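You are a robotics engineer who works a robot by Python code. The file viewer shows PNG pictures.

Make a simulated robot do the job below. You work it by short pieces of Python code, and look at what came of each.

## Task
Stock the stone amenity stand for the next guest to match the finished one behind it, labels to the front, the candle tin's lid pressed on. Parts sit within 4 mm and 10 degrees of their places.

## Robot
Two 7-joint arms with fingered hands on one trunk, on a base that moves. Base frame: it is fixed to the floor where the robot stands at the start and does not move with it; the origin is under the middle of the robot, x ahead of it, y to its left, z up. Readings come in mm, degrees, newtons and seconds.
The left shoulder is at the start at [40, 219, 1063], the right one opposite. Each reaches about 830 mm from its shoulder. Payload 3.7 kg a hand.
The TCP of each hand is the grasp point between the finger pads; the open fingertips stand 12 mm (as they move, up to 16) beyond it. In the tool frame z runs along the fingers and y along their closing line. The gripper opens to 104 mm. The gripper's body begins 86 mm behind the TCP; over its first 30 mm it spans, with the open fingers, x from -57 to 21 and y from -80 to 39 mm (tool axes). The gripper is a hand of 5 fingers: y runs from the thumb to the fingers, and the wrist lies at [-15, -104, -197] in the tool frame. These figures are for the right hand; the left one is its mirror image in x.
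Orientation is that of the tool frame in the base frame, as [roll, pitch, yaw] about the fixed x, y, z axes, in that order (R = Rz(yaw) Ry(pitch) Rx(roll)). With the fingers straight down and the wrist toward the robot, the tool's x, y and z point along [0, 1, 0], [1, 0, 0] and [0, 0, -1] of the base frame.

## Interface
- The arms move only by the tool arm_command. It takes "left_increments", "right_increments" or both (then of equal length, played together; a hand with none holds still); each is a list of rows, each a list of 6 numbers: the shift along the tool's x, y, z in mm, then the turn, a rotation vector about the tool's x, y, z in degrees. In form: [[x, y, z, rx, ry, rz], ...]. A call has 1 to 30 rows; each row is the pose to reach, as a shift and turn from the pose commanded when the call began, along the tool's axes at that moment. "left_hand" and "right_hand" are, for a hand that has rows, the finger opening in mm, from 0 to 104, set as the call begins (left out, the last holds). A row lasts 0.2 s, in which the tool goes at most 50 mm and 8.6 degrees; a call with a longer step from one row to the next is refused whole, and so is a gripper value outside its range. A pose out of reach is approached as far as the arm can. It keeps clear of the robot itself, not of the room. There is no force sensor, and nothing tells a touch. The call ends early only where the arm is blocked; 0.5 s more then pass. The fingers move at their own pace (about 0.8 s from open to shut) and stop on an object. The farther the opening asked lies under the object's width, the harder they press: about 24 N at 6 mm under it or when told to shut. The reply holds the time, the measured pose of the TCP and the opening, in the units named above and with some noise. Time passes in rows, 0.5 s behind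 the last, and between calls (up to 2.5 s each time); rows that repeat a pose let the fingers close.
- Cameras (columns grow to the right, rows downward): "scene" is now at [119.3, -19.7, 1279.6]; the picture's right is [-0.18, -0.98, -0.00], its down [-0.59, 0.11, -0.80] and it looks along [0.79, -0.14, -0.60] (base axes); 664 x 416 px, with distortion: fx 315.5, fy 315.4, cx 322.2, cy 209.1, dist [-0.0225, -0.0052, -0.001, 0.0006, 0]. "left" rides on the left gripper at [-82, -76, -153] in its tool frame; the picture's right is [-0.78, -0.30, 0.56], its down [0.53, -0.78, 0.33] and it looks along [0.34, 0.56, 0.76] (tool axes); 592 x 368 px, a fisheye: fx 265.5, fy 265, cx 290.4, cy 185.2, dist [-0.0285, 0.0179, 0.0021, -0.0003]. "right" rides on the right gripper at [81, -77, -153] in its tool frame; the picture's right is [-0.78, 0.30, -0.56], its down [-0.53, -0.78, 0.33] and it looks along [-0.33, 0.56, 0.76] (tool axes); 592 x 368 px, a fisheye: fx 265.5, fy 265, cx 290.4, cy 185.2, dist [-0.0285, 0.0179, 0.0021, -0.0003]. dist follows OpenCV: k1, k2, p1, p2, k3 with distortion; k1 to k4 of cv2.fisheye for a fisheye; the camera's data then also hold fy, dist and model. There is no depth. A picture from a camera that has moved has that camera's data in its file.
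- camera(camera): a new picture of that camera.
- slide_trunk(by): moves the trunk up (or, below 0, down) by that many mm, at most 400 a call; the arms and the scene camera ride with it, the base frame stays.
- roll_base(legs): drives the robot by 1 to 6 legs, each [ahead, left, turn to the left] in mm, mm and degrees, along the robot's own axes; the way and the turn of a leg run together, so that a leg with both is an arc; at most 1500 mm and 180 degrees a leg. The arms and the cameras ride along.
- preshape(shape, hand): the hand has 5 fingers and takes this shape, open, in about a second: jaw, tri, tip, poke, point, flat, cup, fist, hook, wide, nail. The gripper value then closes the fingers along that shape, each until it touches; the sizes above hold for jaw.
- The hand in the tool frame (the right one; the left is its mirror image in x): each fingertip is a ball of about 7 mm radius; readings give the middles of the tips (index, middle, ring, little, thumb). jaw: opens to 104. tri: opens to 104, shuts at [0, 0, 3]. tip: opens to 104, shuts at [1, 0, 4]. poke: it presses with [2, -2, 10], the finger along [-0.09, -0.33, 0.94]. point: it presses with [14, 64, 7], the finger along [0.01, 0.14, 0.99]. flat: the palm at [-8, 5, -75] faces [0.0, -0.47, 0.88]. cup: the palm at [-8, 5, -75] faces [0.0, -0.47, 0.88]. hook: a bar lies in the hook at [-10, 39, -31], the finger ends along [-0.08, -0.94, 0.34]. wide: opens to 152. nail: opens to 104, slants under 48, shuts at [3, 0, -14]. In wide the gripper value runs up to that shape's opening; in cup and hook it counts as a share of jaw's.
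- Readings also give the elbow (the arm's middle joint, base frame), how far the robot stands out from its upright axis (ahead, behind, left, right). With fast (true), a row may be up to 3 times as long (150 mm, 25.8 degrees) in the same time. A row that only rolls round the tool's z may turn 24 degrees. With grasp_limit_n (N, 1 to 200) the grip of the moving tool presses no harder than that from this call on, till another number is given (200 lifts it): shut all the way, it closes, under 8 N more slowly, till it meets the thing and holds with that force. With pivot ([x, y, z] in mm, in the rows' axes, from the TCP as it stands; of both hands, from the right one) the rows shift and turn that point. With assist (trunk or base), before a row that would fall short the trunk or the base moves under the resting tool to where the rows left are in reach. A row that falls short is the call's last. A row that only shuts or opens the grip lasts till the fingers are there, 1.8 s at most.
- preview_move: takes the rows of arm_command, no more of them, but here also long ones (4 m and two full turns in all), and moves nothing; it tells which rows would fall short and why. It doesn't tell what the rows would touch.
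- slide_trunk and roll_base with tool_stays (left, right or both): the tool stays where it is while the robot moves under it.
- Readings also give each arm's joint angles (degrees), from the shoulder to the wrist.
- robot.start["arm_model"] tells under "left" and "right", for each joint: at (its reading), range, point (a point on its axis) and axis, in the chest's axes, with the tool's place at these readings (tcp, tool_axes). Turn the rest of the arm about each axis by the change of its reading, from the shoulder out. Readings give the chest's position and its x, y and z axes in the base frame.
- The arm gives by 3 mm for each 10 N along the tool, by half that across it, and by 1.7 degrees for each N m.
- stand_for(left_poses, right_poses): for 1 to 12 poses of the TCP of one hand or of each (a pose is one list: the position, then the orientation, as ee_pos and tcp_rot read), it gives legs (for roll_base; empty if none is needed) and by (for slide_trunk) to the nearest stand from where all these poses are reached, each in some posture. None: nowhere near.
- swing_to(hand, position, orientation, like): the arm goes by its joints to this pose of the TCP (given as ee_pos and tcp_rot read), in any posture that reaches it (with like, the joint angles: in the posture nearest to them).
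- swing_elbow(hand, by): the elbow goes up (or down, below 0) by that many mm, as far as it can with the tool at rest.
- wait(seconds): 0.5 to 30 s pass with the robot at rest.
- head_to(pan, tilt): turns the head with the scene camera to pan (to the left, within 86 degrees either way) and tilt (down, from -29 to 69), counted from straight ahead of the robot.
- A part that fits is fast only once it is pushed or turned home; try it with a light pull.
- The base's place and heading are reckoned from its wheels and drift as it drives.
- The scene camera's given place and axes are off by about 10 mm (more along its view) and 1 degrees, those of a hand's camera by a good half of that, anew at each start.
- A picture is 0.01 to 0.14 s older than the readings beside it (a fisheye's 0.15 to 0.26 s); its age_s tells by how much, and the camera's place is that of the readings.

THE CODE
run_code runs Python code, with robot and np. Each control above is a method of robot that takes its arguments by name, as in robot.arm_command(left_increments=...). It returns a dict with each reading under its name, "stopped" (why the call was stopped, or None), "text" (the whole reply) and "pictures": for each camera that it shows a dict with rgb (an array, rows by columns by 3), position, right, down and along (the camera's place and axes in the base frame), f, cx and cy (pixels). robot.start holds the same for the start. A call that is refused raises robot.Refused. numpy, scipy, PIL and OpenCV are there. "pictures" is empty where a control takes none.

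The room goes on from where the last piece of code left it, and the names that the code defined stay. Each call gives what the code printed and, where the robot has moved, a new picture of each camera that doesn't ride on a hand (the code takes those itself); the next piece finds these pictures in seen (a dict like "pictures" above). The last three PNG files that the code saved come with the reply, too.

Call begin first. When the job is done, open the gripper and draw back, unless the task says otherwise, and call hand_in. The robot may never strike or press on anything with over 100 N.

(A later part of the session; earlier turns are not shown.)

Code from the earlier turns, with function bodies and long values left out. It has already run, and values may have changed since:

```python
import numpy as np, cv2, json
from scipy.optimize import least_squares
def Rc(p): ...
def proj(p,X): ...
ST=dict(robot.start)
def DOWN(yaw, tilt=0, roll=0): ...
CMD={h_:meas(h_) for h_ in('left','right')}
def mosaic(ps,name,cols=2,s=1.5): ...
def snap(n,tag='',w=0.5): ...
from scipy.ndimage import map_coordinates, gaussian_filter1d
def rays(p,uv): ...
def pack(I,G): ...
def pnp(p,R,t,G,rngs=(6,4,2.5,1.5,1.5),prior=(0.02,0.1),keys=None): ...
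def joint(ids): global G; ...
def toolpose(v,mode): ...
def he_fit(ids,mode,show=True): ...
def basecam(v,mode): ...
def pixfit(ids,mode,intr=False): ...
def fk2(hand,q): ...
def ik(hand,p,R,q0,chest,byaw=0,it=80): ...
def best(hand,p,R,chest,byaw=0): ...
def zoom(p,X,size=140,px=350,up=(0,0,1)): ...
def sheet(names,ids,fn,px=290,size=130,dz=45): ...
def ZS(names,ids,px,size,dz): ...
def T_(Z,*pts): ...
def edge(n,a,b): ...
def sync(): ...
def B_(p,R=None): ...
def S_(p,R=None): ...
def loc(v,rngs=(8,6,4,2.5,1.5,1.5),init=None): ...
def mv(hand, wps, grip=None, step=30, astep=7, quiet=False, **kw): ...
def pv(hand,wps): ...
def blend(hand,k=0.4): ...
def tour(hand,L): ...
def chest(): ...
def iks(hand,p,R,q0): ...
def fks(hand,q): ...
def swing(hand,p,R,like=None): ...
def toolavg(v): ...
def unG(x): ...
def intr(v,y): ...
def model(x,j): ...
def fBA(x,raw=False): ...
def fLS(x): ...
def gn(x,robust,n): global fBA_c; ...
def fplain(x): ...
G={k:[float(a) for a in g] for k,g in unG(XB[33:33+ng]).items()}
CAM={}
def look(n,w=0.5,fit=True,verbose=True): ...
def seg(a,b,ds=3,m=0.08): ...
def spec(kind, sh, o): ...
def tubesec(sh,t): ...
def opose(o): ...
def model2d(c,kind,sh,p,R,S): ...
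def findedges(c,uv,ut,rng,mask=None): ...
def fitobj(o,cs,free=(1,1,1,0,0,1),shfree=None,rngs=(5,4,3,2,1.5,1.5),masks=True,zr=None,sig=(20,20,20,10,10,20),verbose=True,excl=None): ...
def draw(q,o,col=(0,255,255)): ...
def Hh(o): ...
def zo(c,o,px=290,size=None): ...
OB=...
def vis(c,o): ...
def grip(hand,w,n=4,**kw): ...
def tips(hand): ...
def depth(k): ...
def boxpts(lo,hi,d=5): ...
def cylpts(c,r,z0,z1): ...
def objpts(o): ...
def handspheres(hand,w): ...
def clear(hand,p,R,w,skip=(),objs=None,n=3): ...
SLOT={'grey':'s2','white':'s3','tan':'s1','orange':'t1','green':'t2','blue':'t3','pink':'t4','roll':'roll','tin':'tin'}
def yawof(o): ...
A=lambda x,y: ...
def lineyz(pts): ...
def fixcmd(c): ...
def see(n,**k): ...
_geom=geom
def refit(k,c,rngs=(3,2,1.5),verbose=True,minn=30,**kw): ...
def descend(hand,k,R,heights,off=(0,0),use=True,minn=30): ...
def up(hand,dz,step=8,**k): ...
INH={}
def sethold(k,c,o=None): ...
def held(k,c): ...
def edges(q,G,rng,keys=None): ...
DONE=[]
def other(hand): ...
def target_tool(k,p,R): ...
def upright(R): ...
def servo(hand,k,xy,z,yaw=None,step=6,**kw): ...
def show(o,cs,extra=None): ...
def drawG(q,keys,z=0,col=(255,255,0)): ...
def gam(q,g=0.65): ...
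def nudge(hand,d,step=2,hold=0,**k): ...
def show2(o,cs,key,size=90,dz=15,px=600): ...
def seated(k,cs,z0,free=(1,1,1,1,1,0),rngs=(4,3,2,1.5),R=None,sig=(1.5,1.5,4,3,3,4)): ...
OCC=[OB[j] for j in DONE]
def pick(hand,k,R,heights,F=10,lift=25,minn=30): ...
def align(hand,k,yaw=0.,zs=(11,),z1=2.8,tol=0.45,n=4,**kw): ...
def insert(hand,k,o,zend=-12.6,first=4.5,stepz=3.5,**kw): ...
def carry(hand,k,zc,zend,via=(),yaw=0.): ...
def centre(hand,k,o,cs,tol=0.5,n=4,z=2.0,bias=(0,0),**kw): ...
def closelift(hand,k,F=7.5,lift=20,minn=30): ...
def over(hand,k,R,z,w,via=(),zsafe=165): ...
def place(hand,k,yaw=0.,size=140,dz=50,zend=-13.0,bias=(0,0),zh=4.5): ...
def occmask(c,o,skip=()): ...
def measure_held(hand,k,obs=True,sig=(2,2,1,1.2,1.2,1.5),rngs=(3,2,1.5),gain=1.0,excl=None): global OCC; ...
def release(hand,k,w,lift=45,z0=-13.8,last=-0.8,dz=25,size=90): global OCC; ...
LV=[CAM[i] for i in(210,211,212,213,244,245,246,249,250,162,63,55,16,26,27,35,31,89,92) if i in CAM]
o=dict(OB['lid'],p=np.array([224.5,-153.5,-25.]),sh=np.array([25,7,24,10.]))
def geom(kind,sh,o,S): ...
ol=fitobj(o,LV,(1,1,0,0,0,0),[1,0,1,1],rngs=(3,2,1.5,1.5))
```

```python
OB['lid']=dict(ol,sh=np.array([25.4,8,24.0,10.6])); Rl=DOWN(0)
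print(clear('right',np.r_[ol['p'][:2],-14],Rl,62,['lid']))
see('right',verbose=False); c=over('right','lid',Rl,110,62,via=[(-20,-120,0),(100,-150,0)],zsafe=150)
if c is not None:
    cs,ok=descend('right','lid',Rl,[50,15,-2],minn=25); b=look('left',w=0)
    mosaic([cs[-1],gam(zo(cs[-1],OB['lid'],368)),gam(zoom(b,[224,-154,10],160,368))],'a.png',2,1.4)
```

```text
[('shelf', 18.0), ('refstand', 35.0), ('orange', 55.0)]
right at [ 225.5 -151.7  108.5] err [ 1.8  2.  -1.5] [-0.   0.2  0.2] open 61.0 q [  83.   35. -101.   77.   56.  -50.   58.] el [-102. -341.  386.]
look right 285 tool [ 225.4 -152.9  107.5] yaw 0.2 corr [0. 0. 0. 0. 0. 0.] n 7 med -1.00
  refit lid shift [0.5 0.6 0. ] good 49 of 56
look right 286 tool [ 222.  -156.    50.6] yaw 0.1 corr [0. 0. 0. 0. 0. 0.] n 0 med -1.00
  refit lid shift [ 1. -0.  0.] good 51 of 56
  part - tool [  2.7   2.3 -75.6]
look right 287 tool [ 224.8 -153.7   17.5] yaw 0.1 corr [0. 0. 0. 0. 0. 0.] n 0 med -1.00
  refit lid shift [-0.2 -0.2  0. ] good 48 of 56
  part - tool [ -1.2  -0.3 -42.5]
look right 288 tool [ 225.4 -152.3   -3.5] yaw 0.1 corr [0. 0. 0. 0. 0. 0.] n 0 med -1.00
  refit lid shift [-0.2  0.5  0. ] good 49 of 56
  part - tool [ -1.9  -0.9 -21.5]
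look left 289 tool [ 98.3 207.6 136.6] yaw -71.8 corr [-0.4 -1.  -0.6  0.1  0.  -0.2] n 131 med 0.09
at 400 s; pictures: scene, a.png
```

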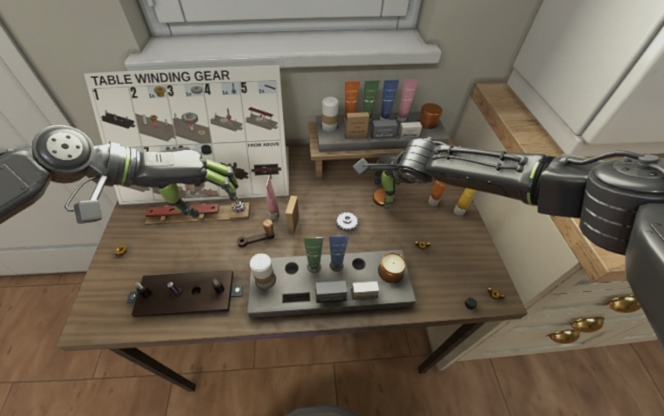

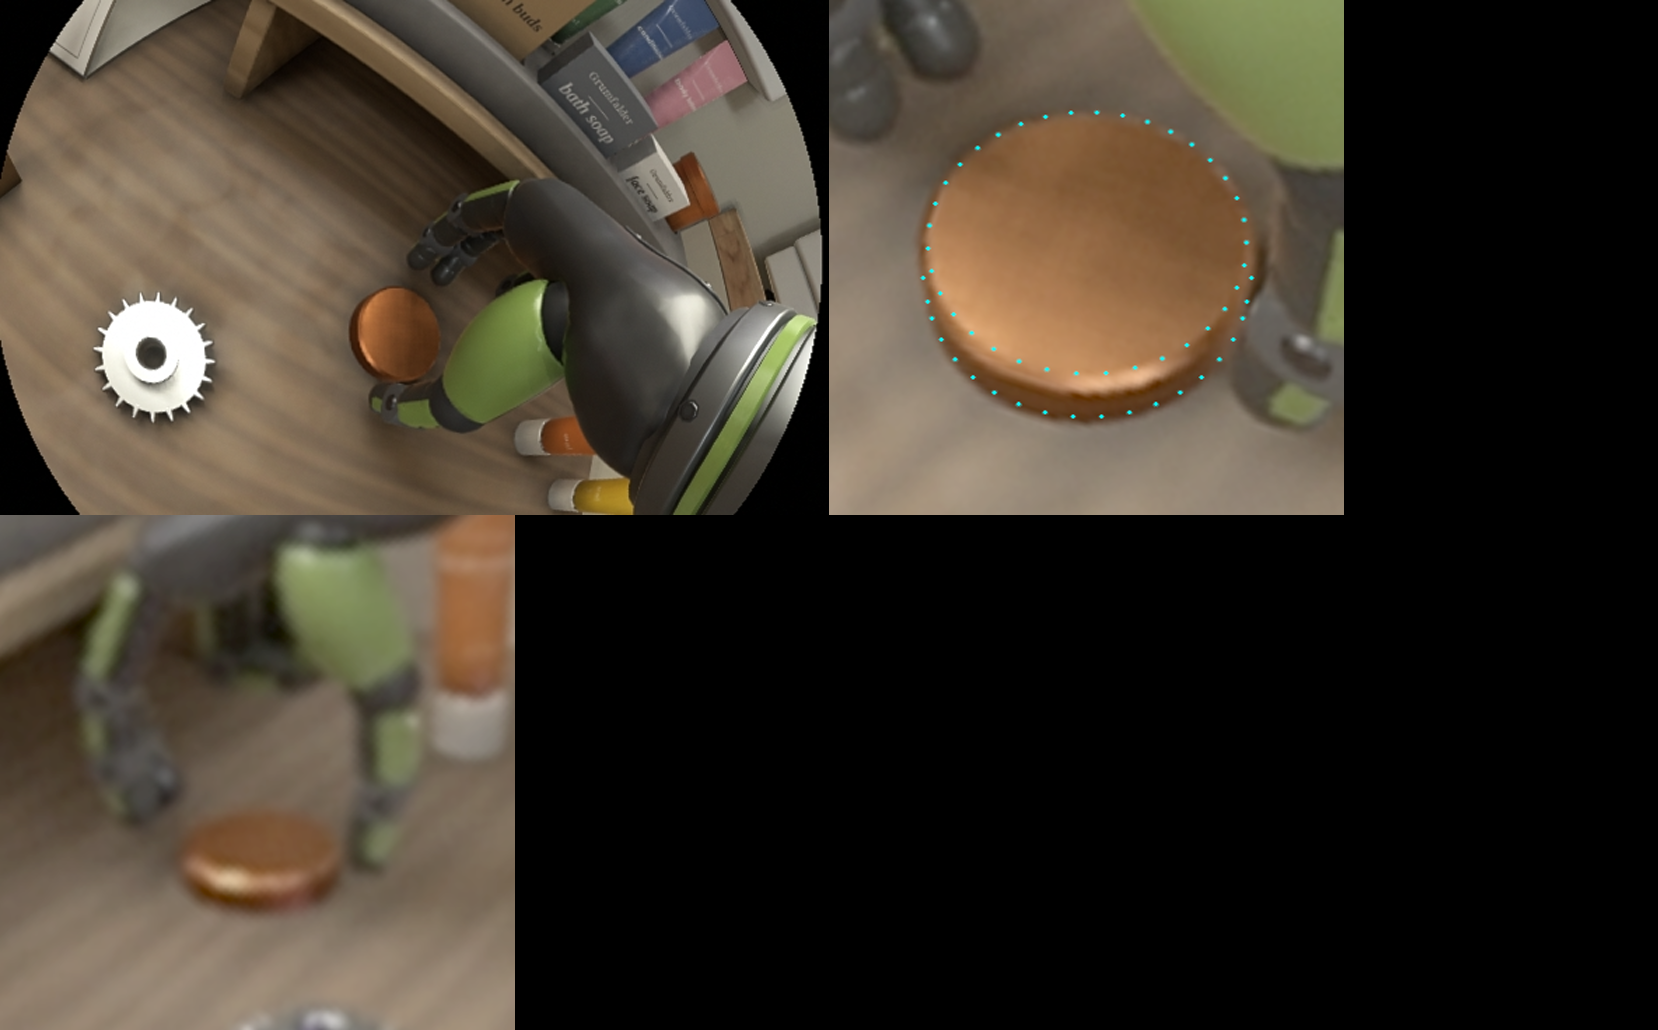

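```python
def travel(c0,c1,zplane=-25.,box=(20,130,240,360)):
    g0=cv2.cvtColor(c0['rgb'],cv2.COLOR_RGB2GRAY).astype(np.float32); g1=cv2.cvtColor(c1['rgb'],cv2.COLOR_RGB2GRAY).astype(np.float32)
    hp=lambda g:(lambda l:l-cv2.GaussianBlur(l,(0,0),6))(np.log(cv2.GaussianBlur(g,(0,0),1.0)+10))
    g0,g1=hp(g0),hp(g1); u,v=np.meshgrid(np.arange(box[0],box[2],2.),np.arange(box[1],box[3],2.)); uv=np.c_[u.ravel(),v.ravel()]; uv=uv[np.hypot(uv[:,0]-290,uv[:,1]-185)<262]
    D=rays(c0,uv)@Rc(c0).T; X=c0['position']+D*((zplane-c0['position'][2])/D[:,2])[:,None]; a=map_coordinates(g0,uv.T[::-1],order=1)
    def f(x):
        c=dict(c0); c['position']=c0['position']+x[:3]; return map_coordinates(g1,proj(c,X).T[::-1],order=1)-a
    return least_squares(f,np.zeros(3),loss='soft_l1',f_scale=0.02,diff_step=None,x_scale=1).x
nudge('right',[-1.6,-0.8,-6.5],step=2); c0=see('right'); o2=refit('lid',c0,minn=25); print('part-tool',o2['p']-c0['tool'][0])
for i in range(6):
    nudge('right',[0,0,-1.3],step=1.3); c1=look('right',verbose=False); t=travel(c0,c1); print('step',t,'tool z',c1['tool'][0][2].round(1),'cmd z',S_(CMD['right'][0])[2].round(1),tips('right')[[0,1,4],2]); c0=c1
    if S_(CMD['right'][0])[2]<-13.2: break
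```

```text
look right 290 tool [ 222.3 -155.    -9.9] yaw 0.1 corr [0. 0. 0. 0. 0. 0.] n 0 med -1.00
  refit lid shift [-0.8 -0.4  0. ] good 45 of 56
part-tool [  0.6   0.8 -15.1]
step [ 0.1  0.5 -1.2] tool z -10.8 cmd z -11.2 [3.8 4.1 2.3]
step [ 0.   0.1 -1.8] tool z -13.2 cmd z -12.5 [3.8 4.1 2.3]
step [-0.9  0.4 -1.2] tool z -14.2 cmd z -13.8 [3.8 4.1 2.3]
at 405 s; pictures: scene
```

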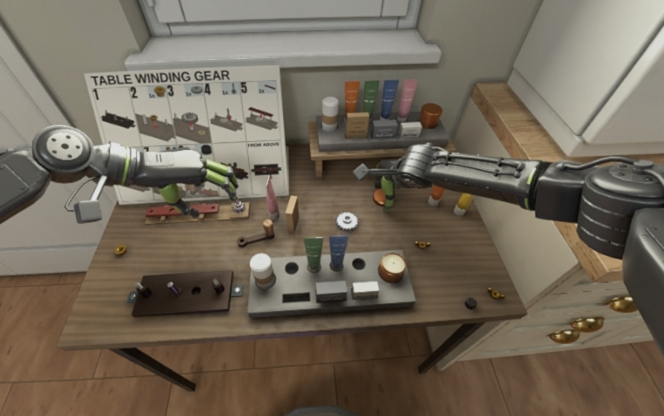

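```python
c=look('right',verbose=False); o2=refit('lid',c,minn=25); d=o2['p']-c['tool'][0]; print(d)
if np.abs(d[:2]).max()>0.9: nudge('right',[d[0]*.7,d[1]*.7,0.2])
closelift('right','lid',F=10,lift=20,minn=25)
```

```text
refit lid shift [-0.5  0.4  0. ] good 43 of 56
[  1.7  -0.5 -10.8]
  refit lid shift [-0.7  0.   0. ] good 41 of 56
closed 44.5 [[8.9, 28.3, 4.4], [-8.8, 29.0, 3.8], [0.1, -30.9, 2.6]]
  lid bottom [ 222.3 -153.6  -24.8] rpy [ 0.6 -0.6 -0.1] | vs hold [-0.8  0.3  0. ] sd [0.2 0.2 0.3 0.7 0.7] tool [ 223.8 -153.9  -14.9] open 44.5
  lid bottom [ 222.1 -154.2   -3.4] rpy [-0.7  1.3 -0.1] | vs hold [ 0.  -0.3  0. ] sd [0.3 0.2 0.4 0.6 0.5] tool [ 223.6 -154.3    6.5] open 44.5
at 411 s; pictures: scene, a.png
```

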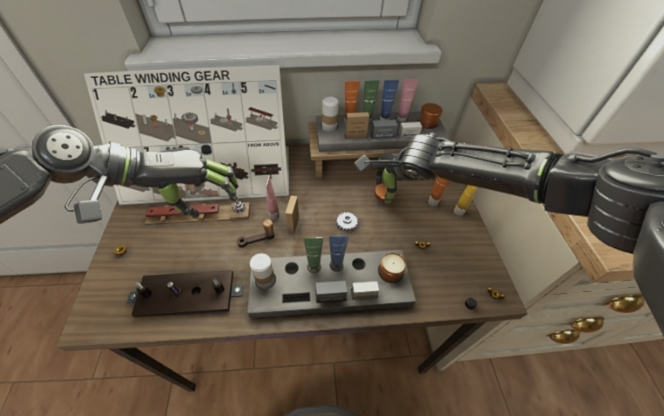

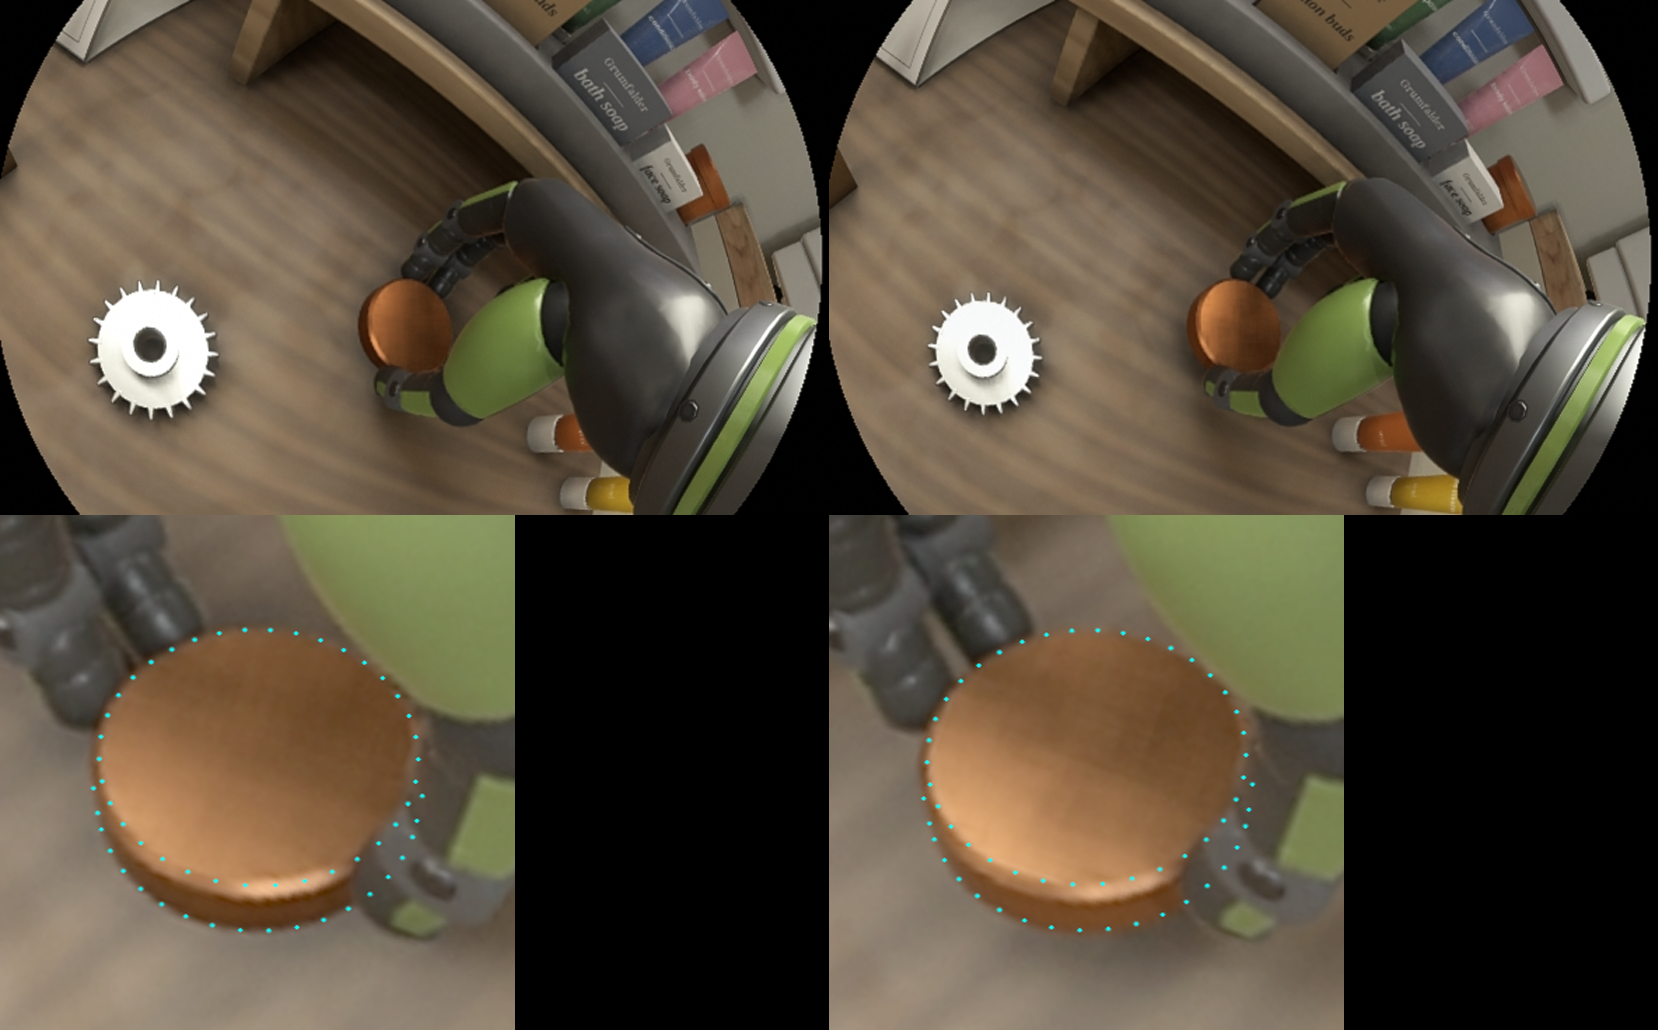

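```python
pR=CAM[max(CAM)]['tool'][1]; INH['lid']=(INH['lid'][0],pR.T); print(INH['lid'][0])
W=[target_tool('lid',[222,-154,70],np.eye(3)),target_tool('lid',[75,-135,70],np.eye(3))]; print(pv('right',W)); mv('right',W,step=20)
a=see('right'); b=look('left',w=0)
TV=[CAM[i] for i in(87,88,90,91,92,93,94,95,118,119,208,209,282,283,247,289) if i in CAM]+[a,b]
for c_ in TV: c_['mask']=occmask(c_,OB['tin']) if c_['id']>200 else None
ot=fitobj(dict(OB['tin'],R=np.eye(3)),TV,(1,1,1,0,0,0),rngs=(2,1.5,1.5),zr=(2,1e4))
ot2=fitobj(ot,[a,b],(1,1,0,0,0,0),rngs=(2,1.5),zr=(2,1e4)); OB['tin']=ot
mosaic([draw(gam(zoom(c_,ot['p']+[0,0,30],80,440),.8),ot) for c_ in(a,b,CAM[95],CAM[282])]+[gam(zoom(c_,ot['p']+[0,0,30],80,440),.8) for c_ in(a,b,CAM[95],CAM[282])],'a.png',4,1)
```

```text
[ 0.  -1.5  9.9]
True
right at [  74.9 -134.8   79.3] err [-1.6  0.3 -0.6] [ 0.  -0.1 -0.1] open 44.0 q [  78.   49. -103.  113.   34.  -64.   83.] el [-152. -399.  367.]
look right 298 tool [  75.3 -134.    79. ] yaw 0.0 corr [-0.2  0.5  0.2  0.  -0.   0. ] n 99 med 0.12
look left 299 tool [ 98.5 207.4 136.5] yaw -71.8 corr [-0.  -0.7 -0.6  0.   0.  -0. ] n 128 med 0.10
tin p [   8.1 -123.9  -13.3] rpy [0. 0. 0.] sh [23.9 38.  21.4 46.1] n 714 med 0.22 sd [0.  0.  0.1]
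tin p [   8.  -124.1  -13.3] rpy [0. 0. 0.] sh [23.9 38.  21.4 46.1] n 89 med 0.22 sd [0.1 0.1]
at 414 s; pictures: scene, a.png
```

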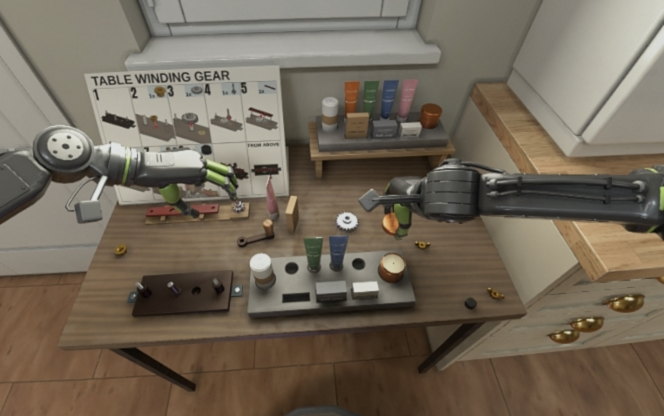

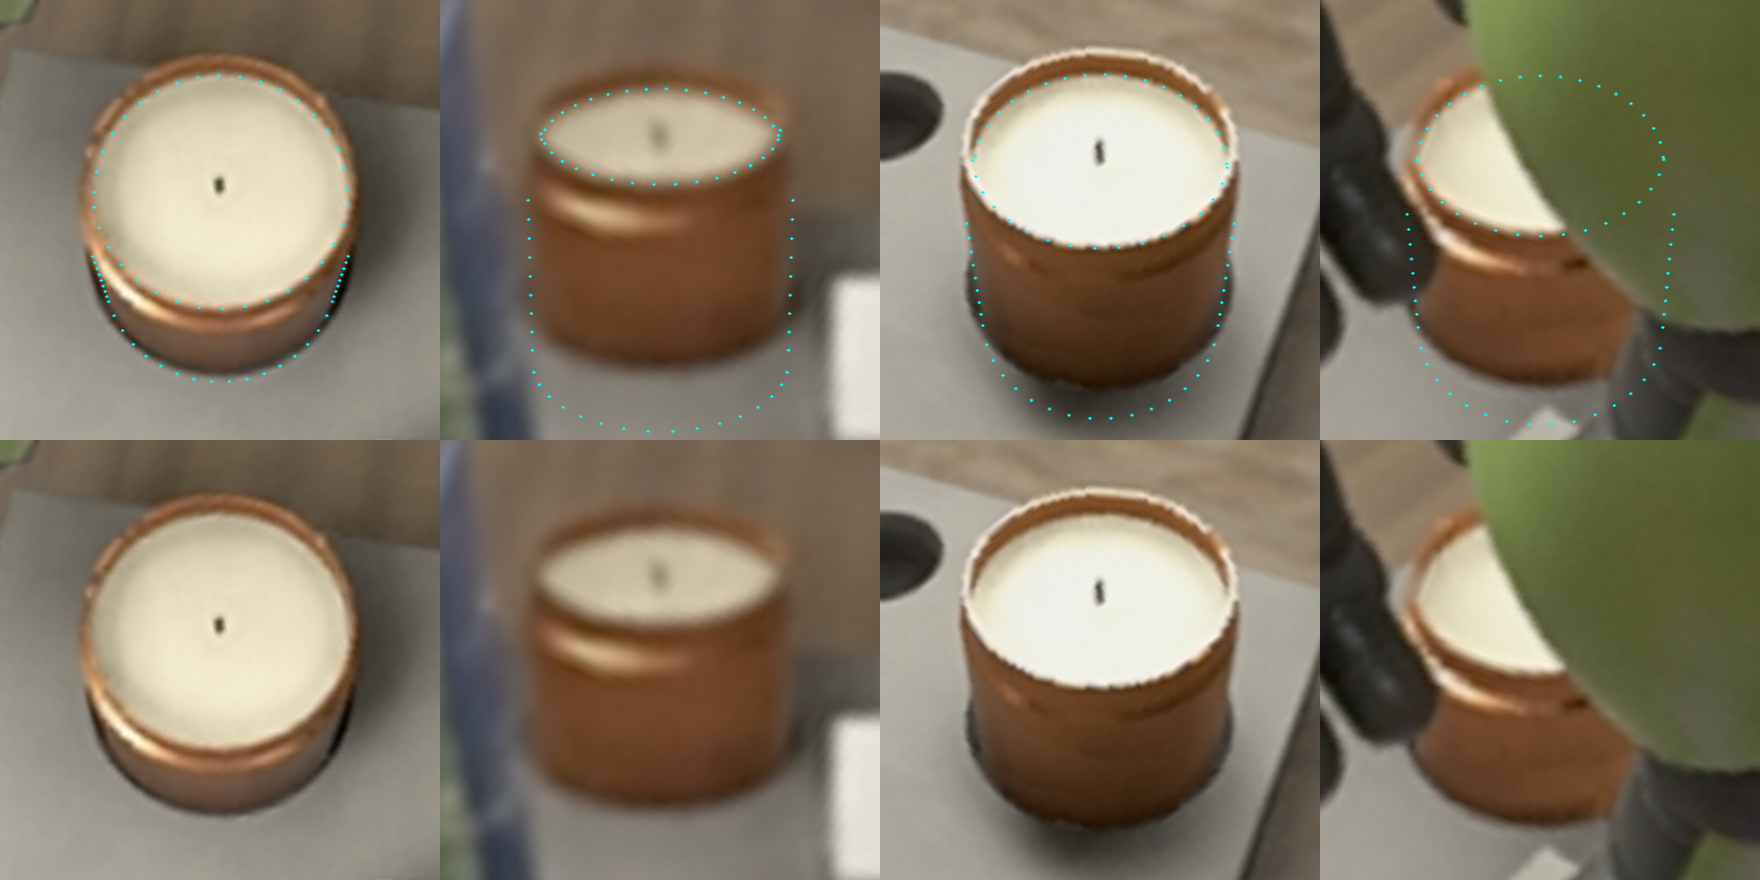

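```python
G_lid=np.array([8.1,-124.0]); SLOT['lid']='tin'
LS=dict(sig=(1.5,1.5,0.8,0.5,0.5,1),rngs=(2,1.5,1.5))
mv('right',[target_tool('lid',[*G_lid,68],np.eye(3))],step=15); o,cs=measure_held('right','lid',sig=(2,2,1,0.6,0.6,1))
o,cs=servo('right','lid',G_lid,52,None,gain=0.7,step=4,**LS)
o,cs=servo('right','lid',G_lid,43,None,gain=0.5,step=3,**LS)
def showlid(o,cs,size=80,px=600):
    mosaic([draw(draw(gam(zoom(c_,[*G_lid,36],size,px)),o),OB['tin'],(255,255,0)) for c_ in cs]+[gam(zoom(c_,[*G_lid,36],size,px)) for c_ in cs],'a.png',len(cs),1)
showlid(o,cs)
```

```text
right at [  10.8 -122.4   78.3] err [1.2 1.6 0.4] [ 0.   0.  -0.1] open 43.9 q [  75.   51. -104.  126.   28.  -72.   91.] el [-165. -412.  359.]
  lid bottom [   9.  -122.6   66.5] rpy [-0.7  0.2 -0. ] | vs hold [ 0.6  0.1 -1.4] sd [0.2 0.2 0.2 0.4 0.4] tool [   9.9 -122.7   77.8] open 43.1
  lid bottom [   9.1 -126.4   52.1] rpy [-0.9 -0.1 -0. ] | vs hold [ 0.3 -0.3 -0.2] sd [0.2 0.2 0.2 0.3 0.4] tool [   9.5 -126.3   63.5] open 43.1
  lid bottom [   6.8 -123.9   42.1] rpy [-0.2  0.5 -0. ] | vs hold [-0.1 -0.4 -0.9] sd [0.2 0.2 0.2 0.4 0.4] tool [   7.5 -123.6   54.3] open 44.1
at 420 s; pictures: scene, a.png
```

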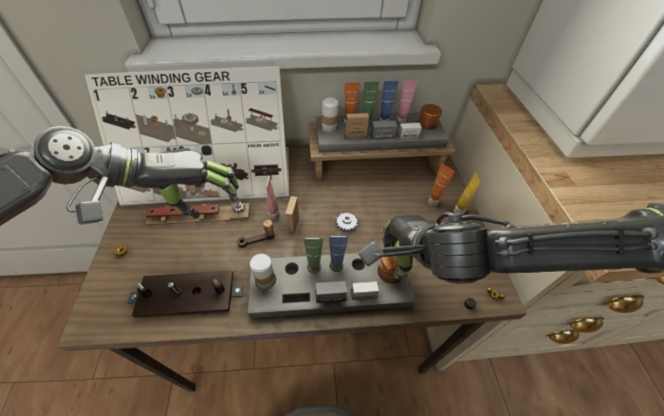

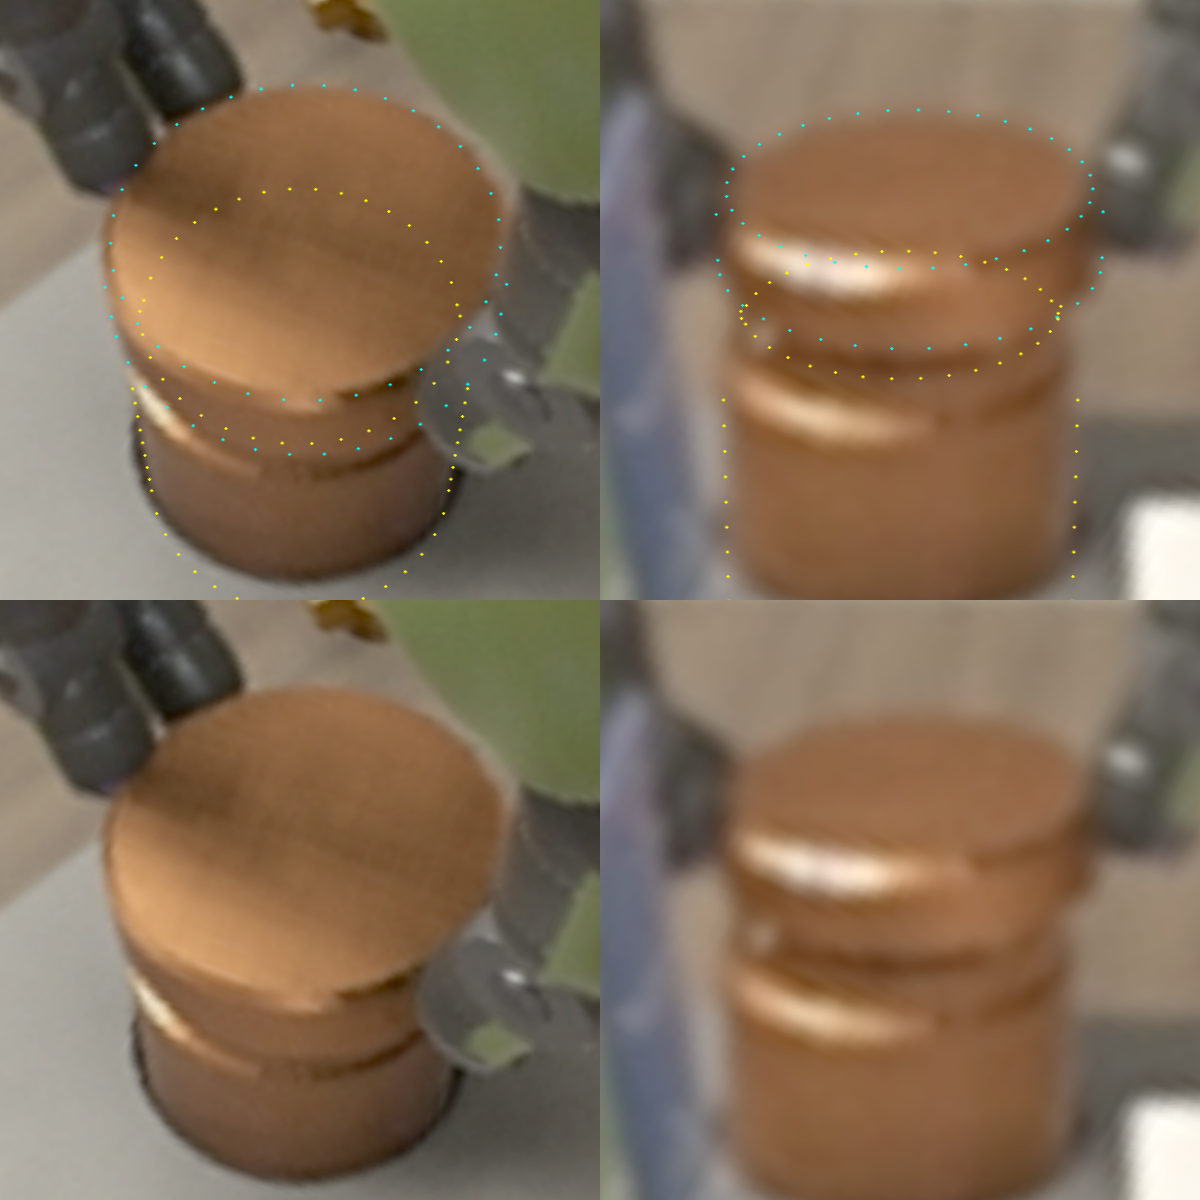

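```python
OB['lid']['sh']=np.array([25.3,9,24.0,11.6])
o,cs=measure_held('right','lid',gain=1,sig=(1.5,1.5,2,0.4,0.4,1),rngs=(2,1.5,1.5))
for i in range(5):
    e=G_lid-o['p'][:2]
    if np.abs(e).max()<0.35: break
    nudge('right',np.r_[e*0.85,np.clip(40.5-o['p'][2],-1,1)*0.5],step=1); o,cs=measure_held('right','lid',gain=0.7,**LS)
showlid(o,cs)
```

```text
lid bottom [   7.  -123.9   41.7] rpy [ 0.2  0.6 -0. ] | vs hold [ 0.1 -0.2 -0.9] sd [0.2 0.2 0.2 0.3 0.4] tool [   7.5 -123.6   54.4] open 44.1
  lid bottom [   8.2 -123.6   41.8] rpy [ 0.6  0.7 -0.1] | vs hold [0.2 0.  0.1] sd [0.2 0.2 0.2 0.4 0.4] tool [   8.5 -123.2   54.4] open 44.1
  lid bottom [   7.9 -123.5   41.6] rpy [ 1.   1.  -0.1] | vs hold [-0.1  0.  -0.1] sd [0.2 0.2 0.2 0.3 0.4] tool [   8.4 -123.2   54.3] open 44.1
  lid bottom [   7.9 -124.2   40.3] rpy [ 1.1  1.4 -0.1] | vs hold [-0.4  0.2  0.3] sd [0.2 0.2 0.2 0.3 0.3] tool [   8.8 -124.2   52.7] open 43.9
at 423 s; pictures: scene, a.png
```

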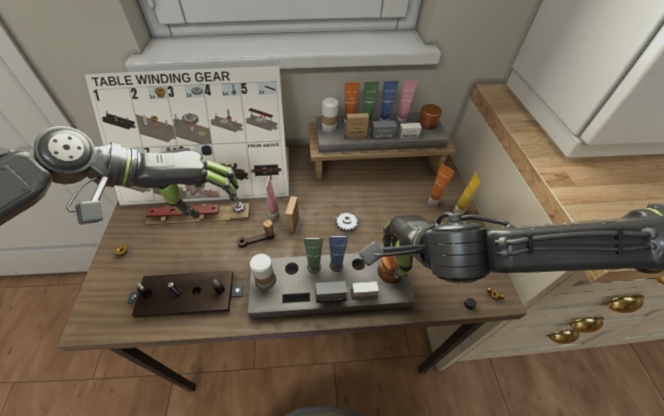

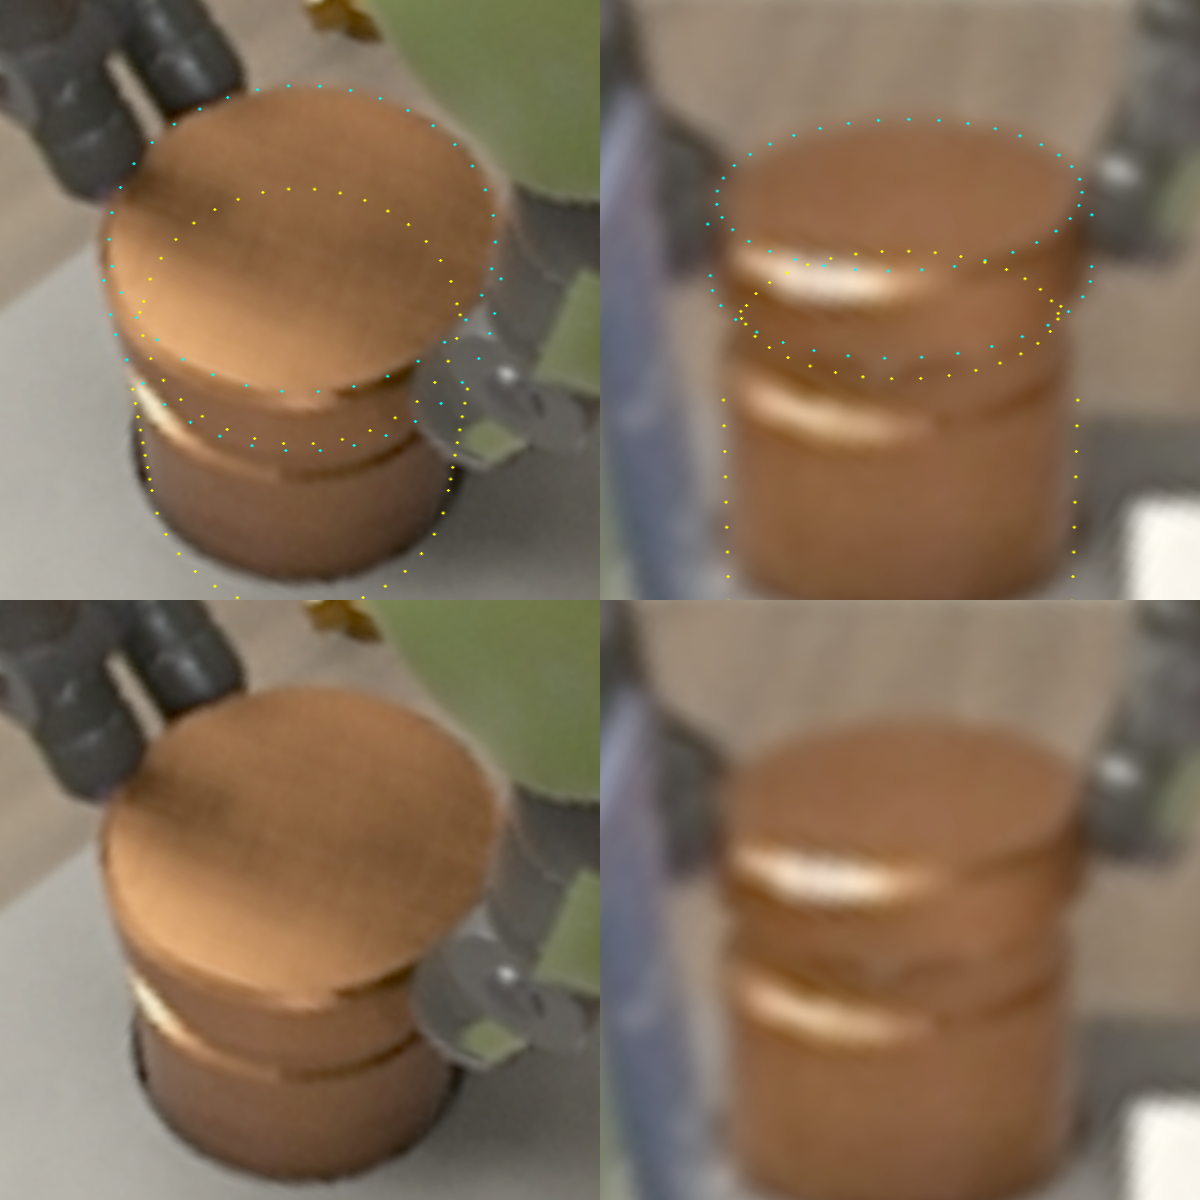

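```python
pR=cs[0]['tool'][1]; INH['lid']=(INH['lid'][0],pR.T)
zc=cs[0]['tool'][0][2]; LOG=[]
for i in range(6):
    nudge('right',[0,0,-2.5],step=1.25); zc-=2.5
    o,cs=measure_held('right','lid',gain=0.0,sig=(1.5,1.5,2,1,1,1),rngs=(2,1.5,1.5)); lag=cs[0]['tool'][0][2]-zc; print('     lag',round(lag,1),tips('right')[[0,1,4],2]); LOG.append(cs)
    if lag>2.2: break
mosaic([gam(zoom(c_[j],[*G_lid,34],80,290)) for j in(0,1) for c_ in LOG],'a.png',len(LOG),1)
```

```text
lid bottom [   7.6 -124.9   37.9] rpy [1.1 1.3 0. ] | vs hold [-0.1  0.1  0.1] sd [0.2 0.2 0.2 0.4 0.4] tool [   8.5 -124.8   50.3] open 43.9
     lag 0.1 [3.3 4.4 2.2]
  lid bottom [   7.7 -124.4   34.5] rpy [ 1.3  1.3 -0. ] | vs hold [ 0.  -0.  -0.1] sd [0.2 0.2 0.2 0.4 0.4] tool [   8.4 -124.2   47. ] open 43.8
     lag -0.7 [3.3 4.4 3. ]
  lid bottom [   8.3 -124.5   32.3] rpy [1.  1.2 0.1] | vs hold [ 0.1 -0.3 -0.3] sd [0.2 0.2 0.2 0.4 0.4] tool [   8.9 -124.    45.1] open 43.8
     lag -0.1 [3.3 4.4 3. ]
  lid bottom [   7.9 -124.7   30.8] rpy [ 2.1  1.2 -0. ] | vs hold [ 0.   0.1 -0.2] sd [0.2 0.2 0.3 0.4 0.5] tool [   8.5 -124.7   43.4] open 43.8
     lag 0.8 [3.3 4.4 3. ]
  lid bottom [   8.6 -124.4   30.1] rpy [ 1.1  0.6 -0.1] | vs hold [-0.2 -0.1  0.3] sd [0.2 0.2 0.2 0.4 0.4] tool [   9.5 -124.1   42.3] open 44.1
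     lag 2.1 [3.3 4.4 3. ]
  lid bottom [   9.1 -124.9   29.3] rpy [ 0.5  0.  -0. ] | vs hold [-0.2 -0.4  0.5] sd [0.2 0.2 0.3 0.5 0.4] tool [  10.  -124.4   41.3] open 44.1
     lag 3.6 [3.3 4.7 3. ]
at 430 s; pictures: scene, a.png
```

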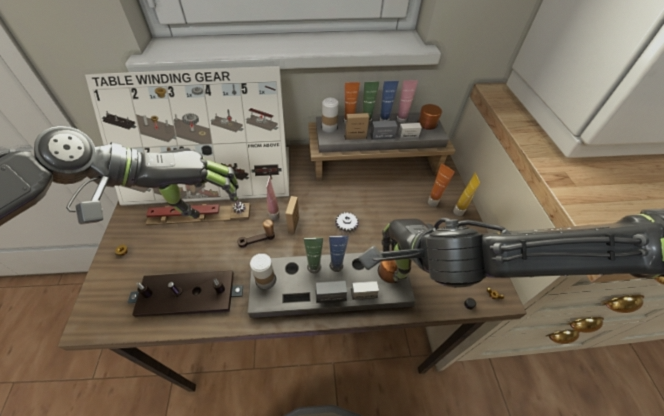

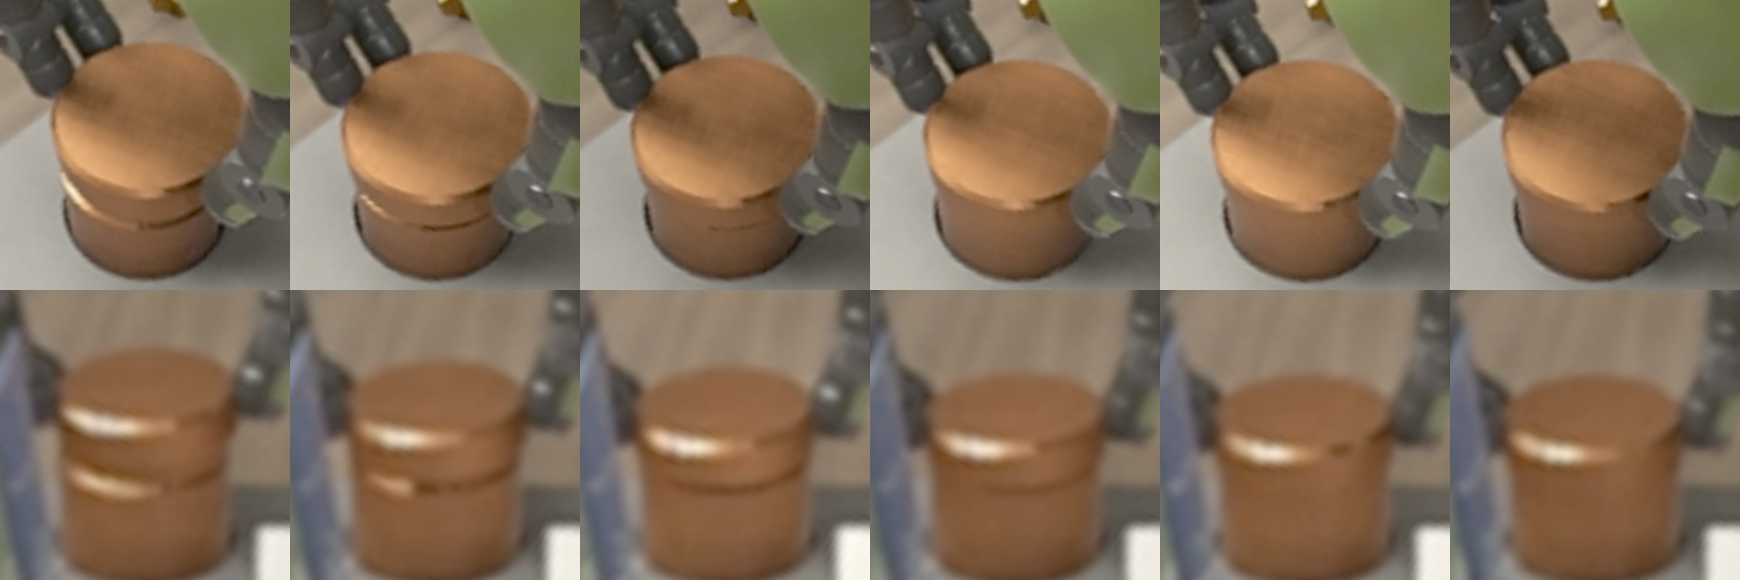

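```python
nudge('right',[0,0,3.2],step=1.6); grip('right',64,n=5); a0=see('right'); up('right',28,step=7,quiet=True); a=see('right'); b=look('left',w=0)
def lidfit(cs,z0=29.3):
    for c_ in cs: c_['mask']=occmask(c_,OB['tin'],skip=('tin',))
    return fitobj(dict(OB['lid'],p=np.r_[G_lid,z0],R=np.eye(3)),cs,(1,1,1,1,1,0),rngs=(2.5,2,1.5,1.5),sig=(1.5,1.5,3,1,1,1))
o=lidfit([a,b]); PRE=(a,b,o); showlid(o,[a,b])
```

```text
look right 326 tool [   9.6 -124.2   40.9] yaw 0.1 corr [ 0.4  0.8  0.1  0.  -0.2  0. ] n 163 med 0.18
look right 327 tool [   8.1 -124.5   68.1] yaw 0.0 corr [ 0.5 -0.3  0.7  0.  -0.2 -0. ] n 170 med 0.18
look left 328 tool [ 98.3 207.5 136.6] yaw -71.8 corr [-0.4 -0.8 -0.7  0.   0.  -0.1] n 127 med 0.11
lid p [   8.4 -124.2   29.8] rpy [ 1.1 -0.6 -0. ] sh [25.3  9.  24.  11.6] n 94 med 0.16 sd [0.2 0.2 0.2 0.4 0.5]
at 435 s; pictures: scene, a.png
```

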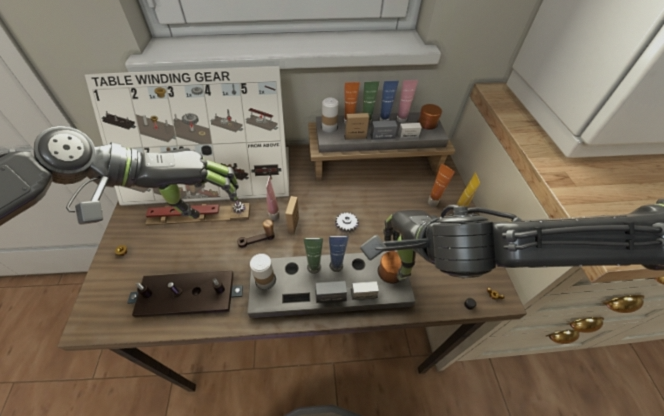

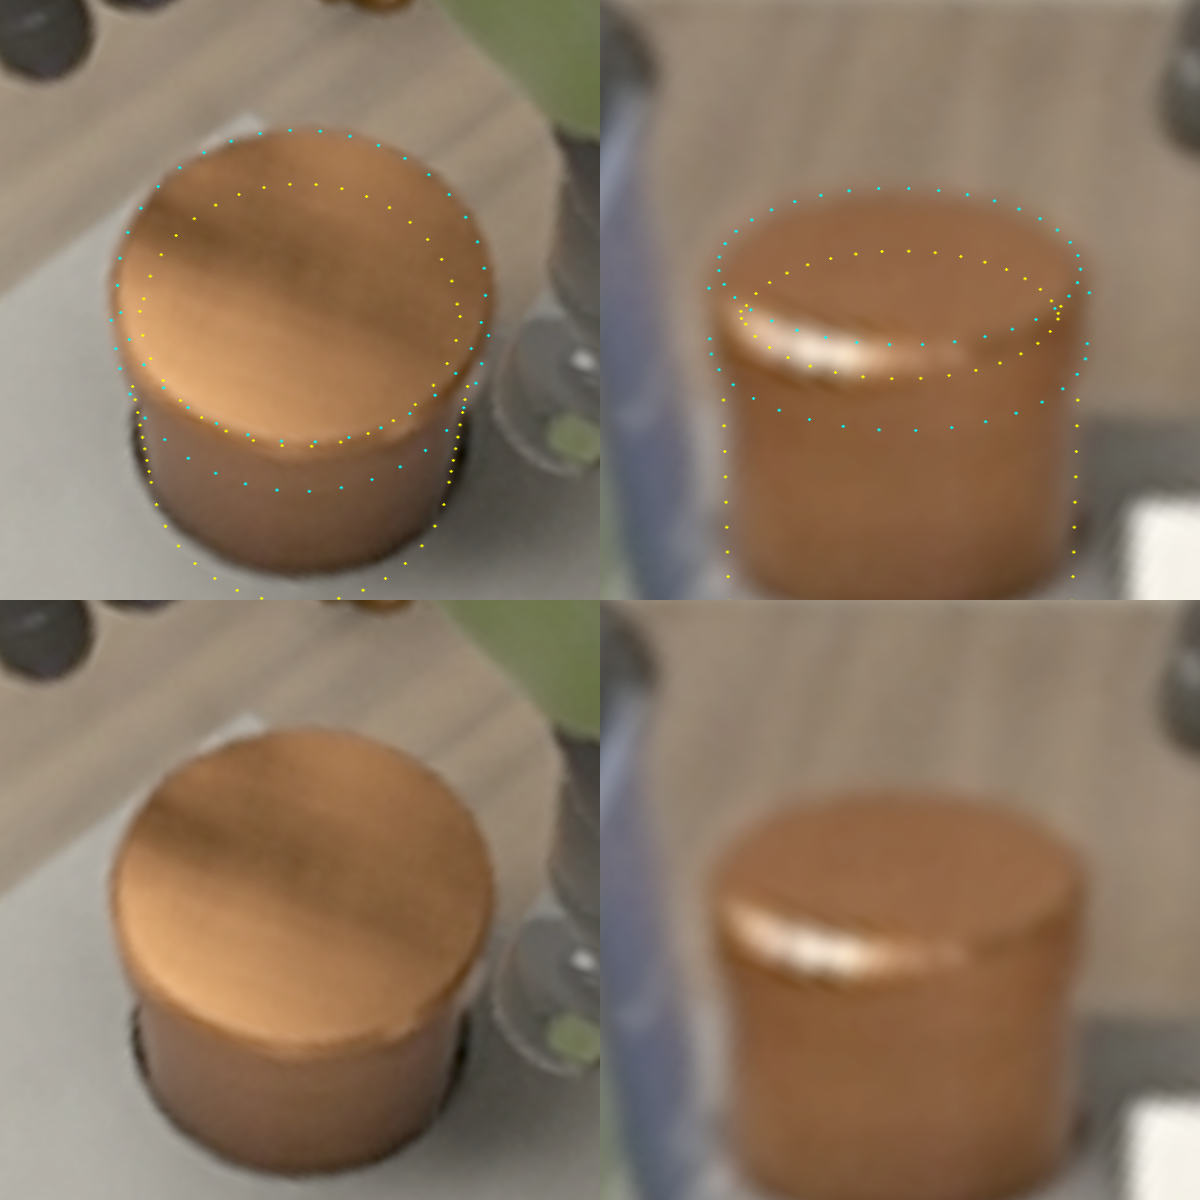

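```python
grip('right',6,n=5); print(tips('right')[[0,1,4]].tolist())
mv('right',[([8.6,-124.1,58],DOWN(0))],step=4,quiet=True); a=see('right')
nudge('right',np.r_[np.array([8.6,-124.1])-a['tool'][0][:2],-3],step=2); a=see('right')
ref=gam(zoom(PRE[1],[*G_lid,36],80,160),1)['rgb'].astype(float)
def lidshift(b):
    # vertical shift of the lid's front highlight in the fixed observer camera, mm
    bb=dict(PRE[1]); bb['rgb']=b['rgb']; im=zoom(bb,[*G_lid,36],80,160)['rgb'].astype(float)
    def cen(I):
        g=I[80:110,38:85].mean(2); w=np.maximum(g-(g.min()+0.55*(g.max()-g.min())),0); return (w.sum(1)@np.arange(len(w)))/w.sum()
    return -(cen(im)-cen(ref))*0.5/np.cos(np.radians(27))
zc=a['tool'][0][2]; LOG=[]
for i in range(9):
    nudge('right',[0,0,-2],step=1); zc-=2; a=look('right',verbose=False); b=snap('left',w=0); lag=a['tool'][0][2]-zc
    bb=dict(PRE[1]); bb['rgb']=b['rgb']; LOG.append((a,bb))
    print('cmd',round(zc,1),'tool',a['tool'][0],'lag',round(lag,1),'lid dz %.2f'%lidshift(b),tips('right')[[0,1,4],2],ST['right_opening'])
    if lag>7.5: break
mosaic([gam(zoom(c_[j],[*G_lid,38],80,250)) for j in(0,1) for c_ in LOG[-7:]],'a.png',len(LOG[-7:]),1)
```

```text
[[10.2, 10.4, 4.0], [-8.7, 9.2, 4.3], [0.5, -10.9, 3.4]]
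look right 329 tool [   8.9 -123.9   59.6] yaw 0.1 corr [-0.2 -0.3  0.7  0.1 -0.2  0. ] n 165 med 0.19
look right 330 tool [   9.5 -124.3   56.7] yaw -0.0 corr [-0.3 -0.3  0.6 -0.  -0.1 -0.1] n 165 med 0.16
cmd 54.7 tool [  10.4 -124.1   54.7] lag 0.0 lid dz 0.39 [4.  4.3 3.4] 6.8
cmd 52.7 tool [   9.2 -123.9   53. ] lag 0.3 lid dz 0.34 [4.  4.3 3.4] 6.9
cmd 50.7 tool [   9.1 -123.6   53.3] lag 2.6 lid dz 0.30 [4.  4.3 3. ] 4.5
cmd 48.7 tool [  11.9 -123.8   51.1] lag 2.4 lid dz 0.14 [3.1 2.2 1.1] 5.6
cmd 46.7 tool [  12.  -123.7   52.7] lag 6.0 lid dz 0.39 [5.6 4.2 3.5] 4.5
STOP None [ 3.7 -0.1  8.6] 0.6260618155666245
t: 446.8
left_ee_pos: [698.6, 31.6, 873.6]
left_tcp_rot: [162.0, 0.0, 2.9]
left_opening: 63.4
left_shape: tri
left_fingertips: [[-9.2, 38.1, 4.0], [8.4, 38.4, 4.4], [24.6, -6.3, -56.1], [36.4, -8.2, -61.5], [0.4, -38.6, 2.9]]
left_joint angles: [60.0, 53.3, -69.4, 88.6, 117.2, -47.3, -58.8]
left_elbow: [496.7, 394.1, 1061.0]
right_ee_pos: [527.4, -265.6, 789.7]
right_tcp_rot: [179.1, -0.3, 74.5]
right_opening: 7.6
right_shape: tri
right_fingertips: [[8.9, 11.8, 4.5], [-8.7, 9.8, 4.0], [-24.6, -7.5, -56.4], [-35.1, -7.9, -62.3], [-0.3, -10.9, 2.6]]
right_joint angles: [72.1, 50.4, -106.0, 122.9, 22.9, -68.8, 92.7]
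right_elbow: [274.6, -492.2, 1083.8]
right joints allow a turn about the tool's z of: [100.0, -60.0]
trunk travel left (down, up): [-394.0, 77.0]
robot x, y, heading: [158.8, 9.8, -15.1]
stands out: [571.0, 349.0, 536.0, 520.0]
chest position: [160.9, 7.8, 1154.0]
chest axes: [[0.9648, -0.2631, -0.0011], [0.2631, 0.9648, -0.0007], [0.0013, 0.0004, 1.0]]
head pan, tilt: [-4.9, 50.0]
cmd 44.7 tool [  13.7 -123.7   53.1] lag 8.4 lid dz 0.21 [3.5 4.  3.6] 7.2
at 447 s; pictures: scene, a.png
```

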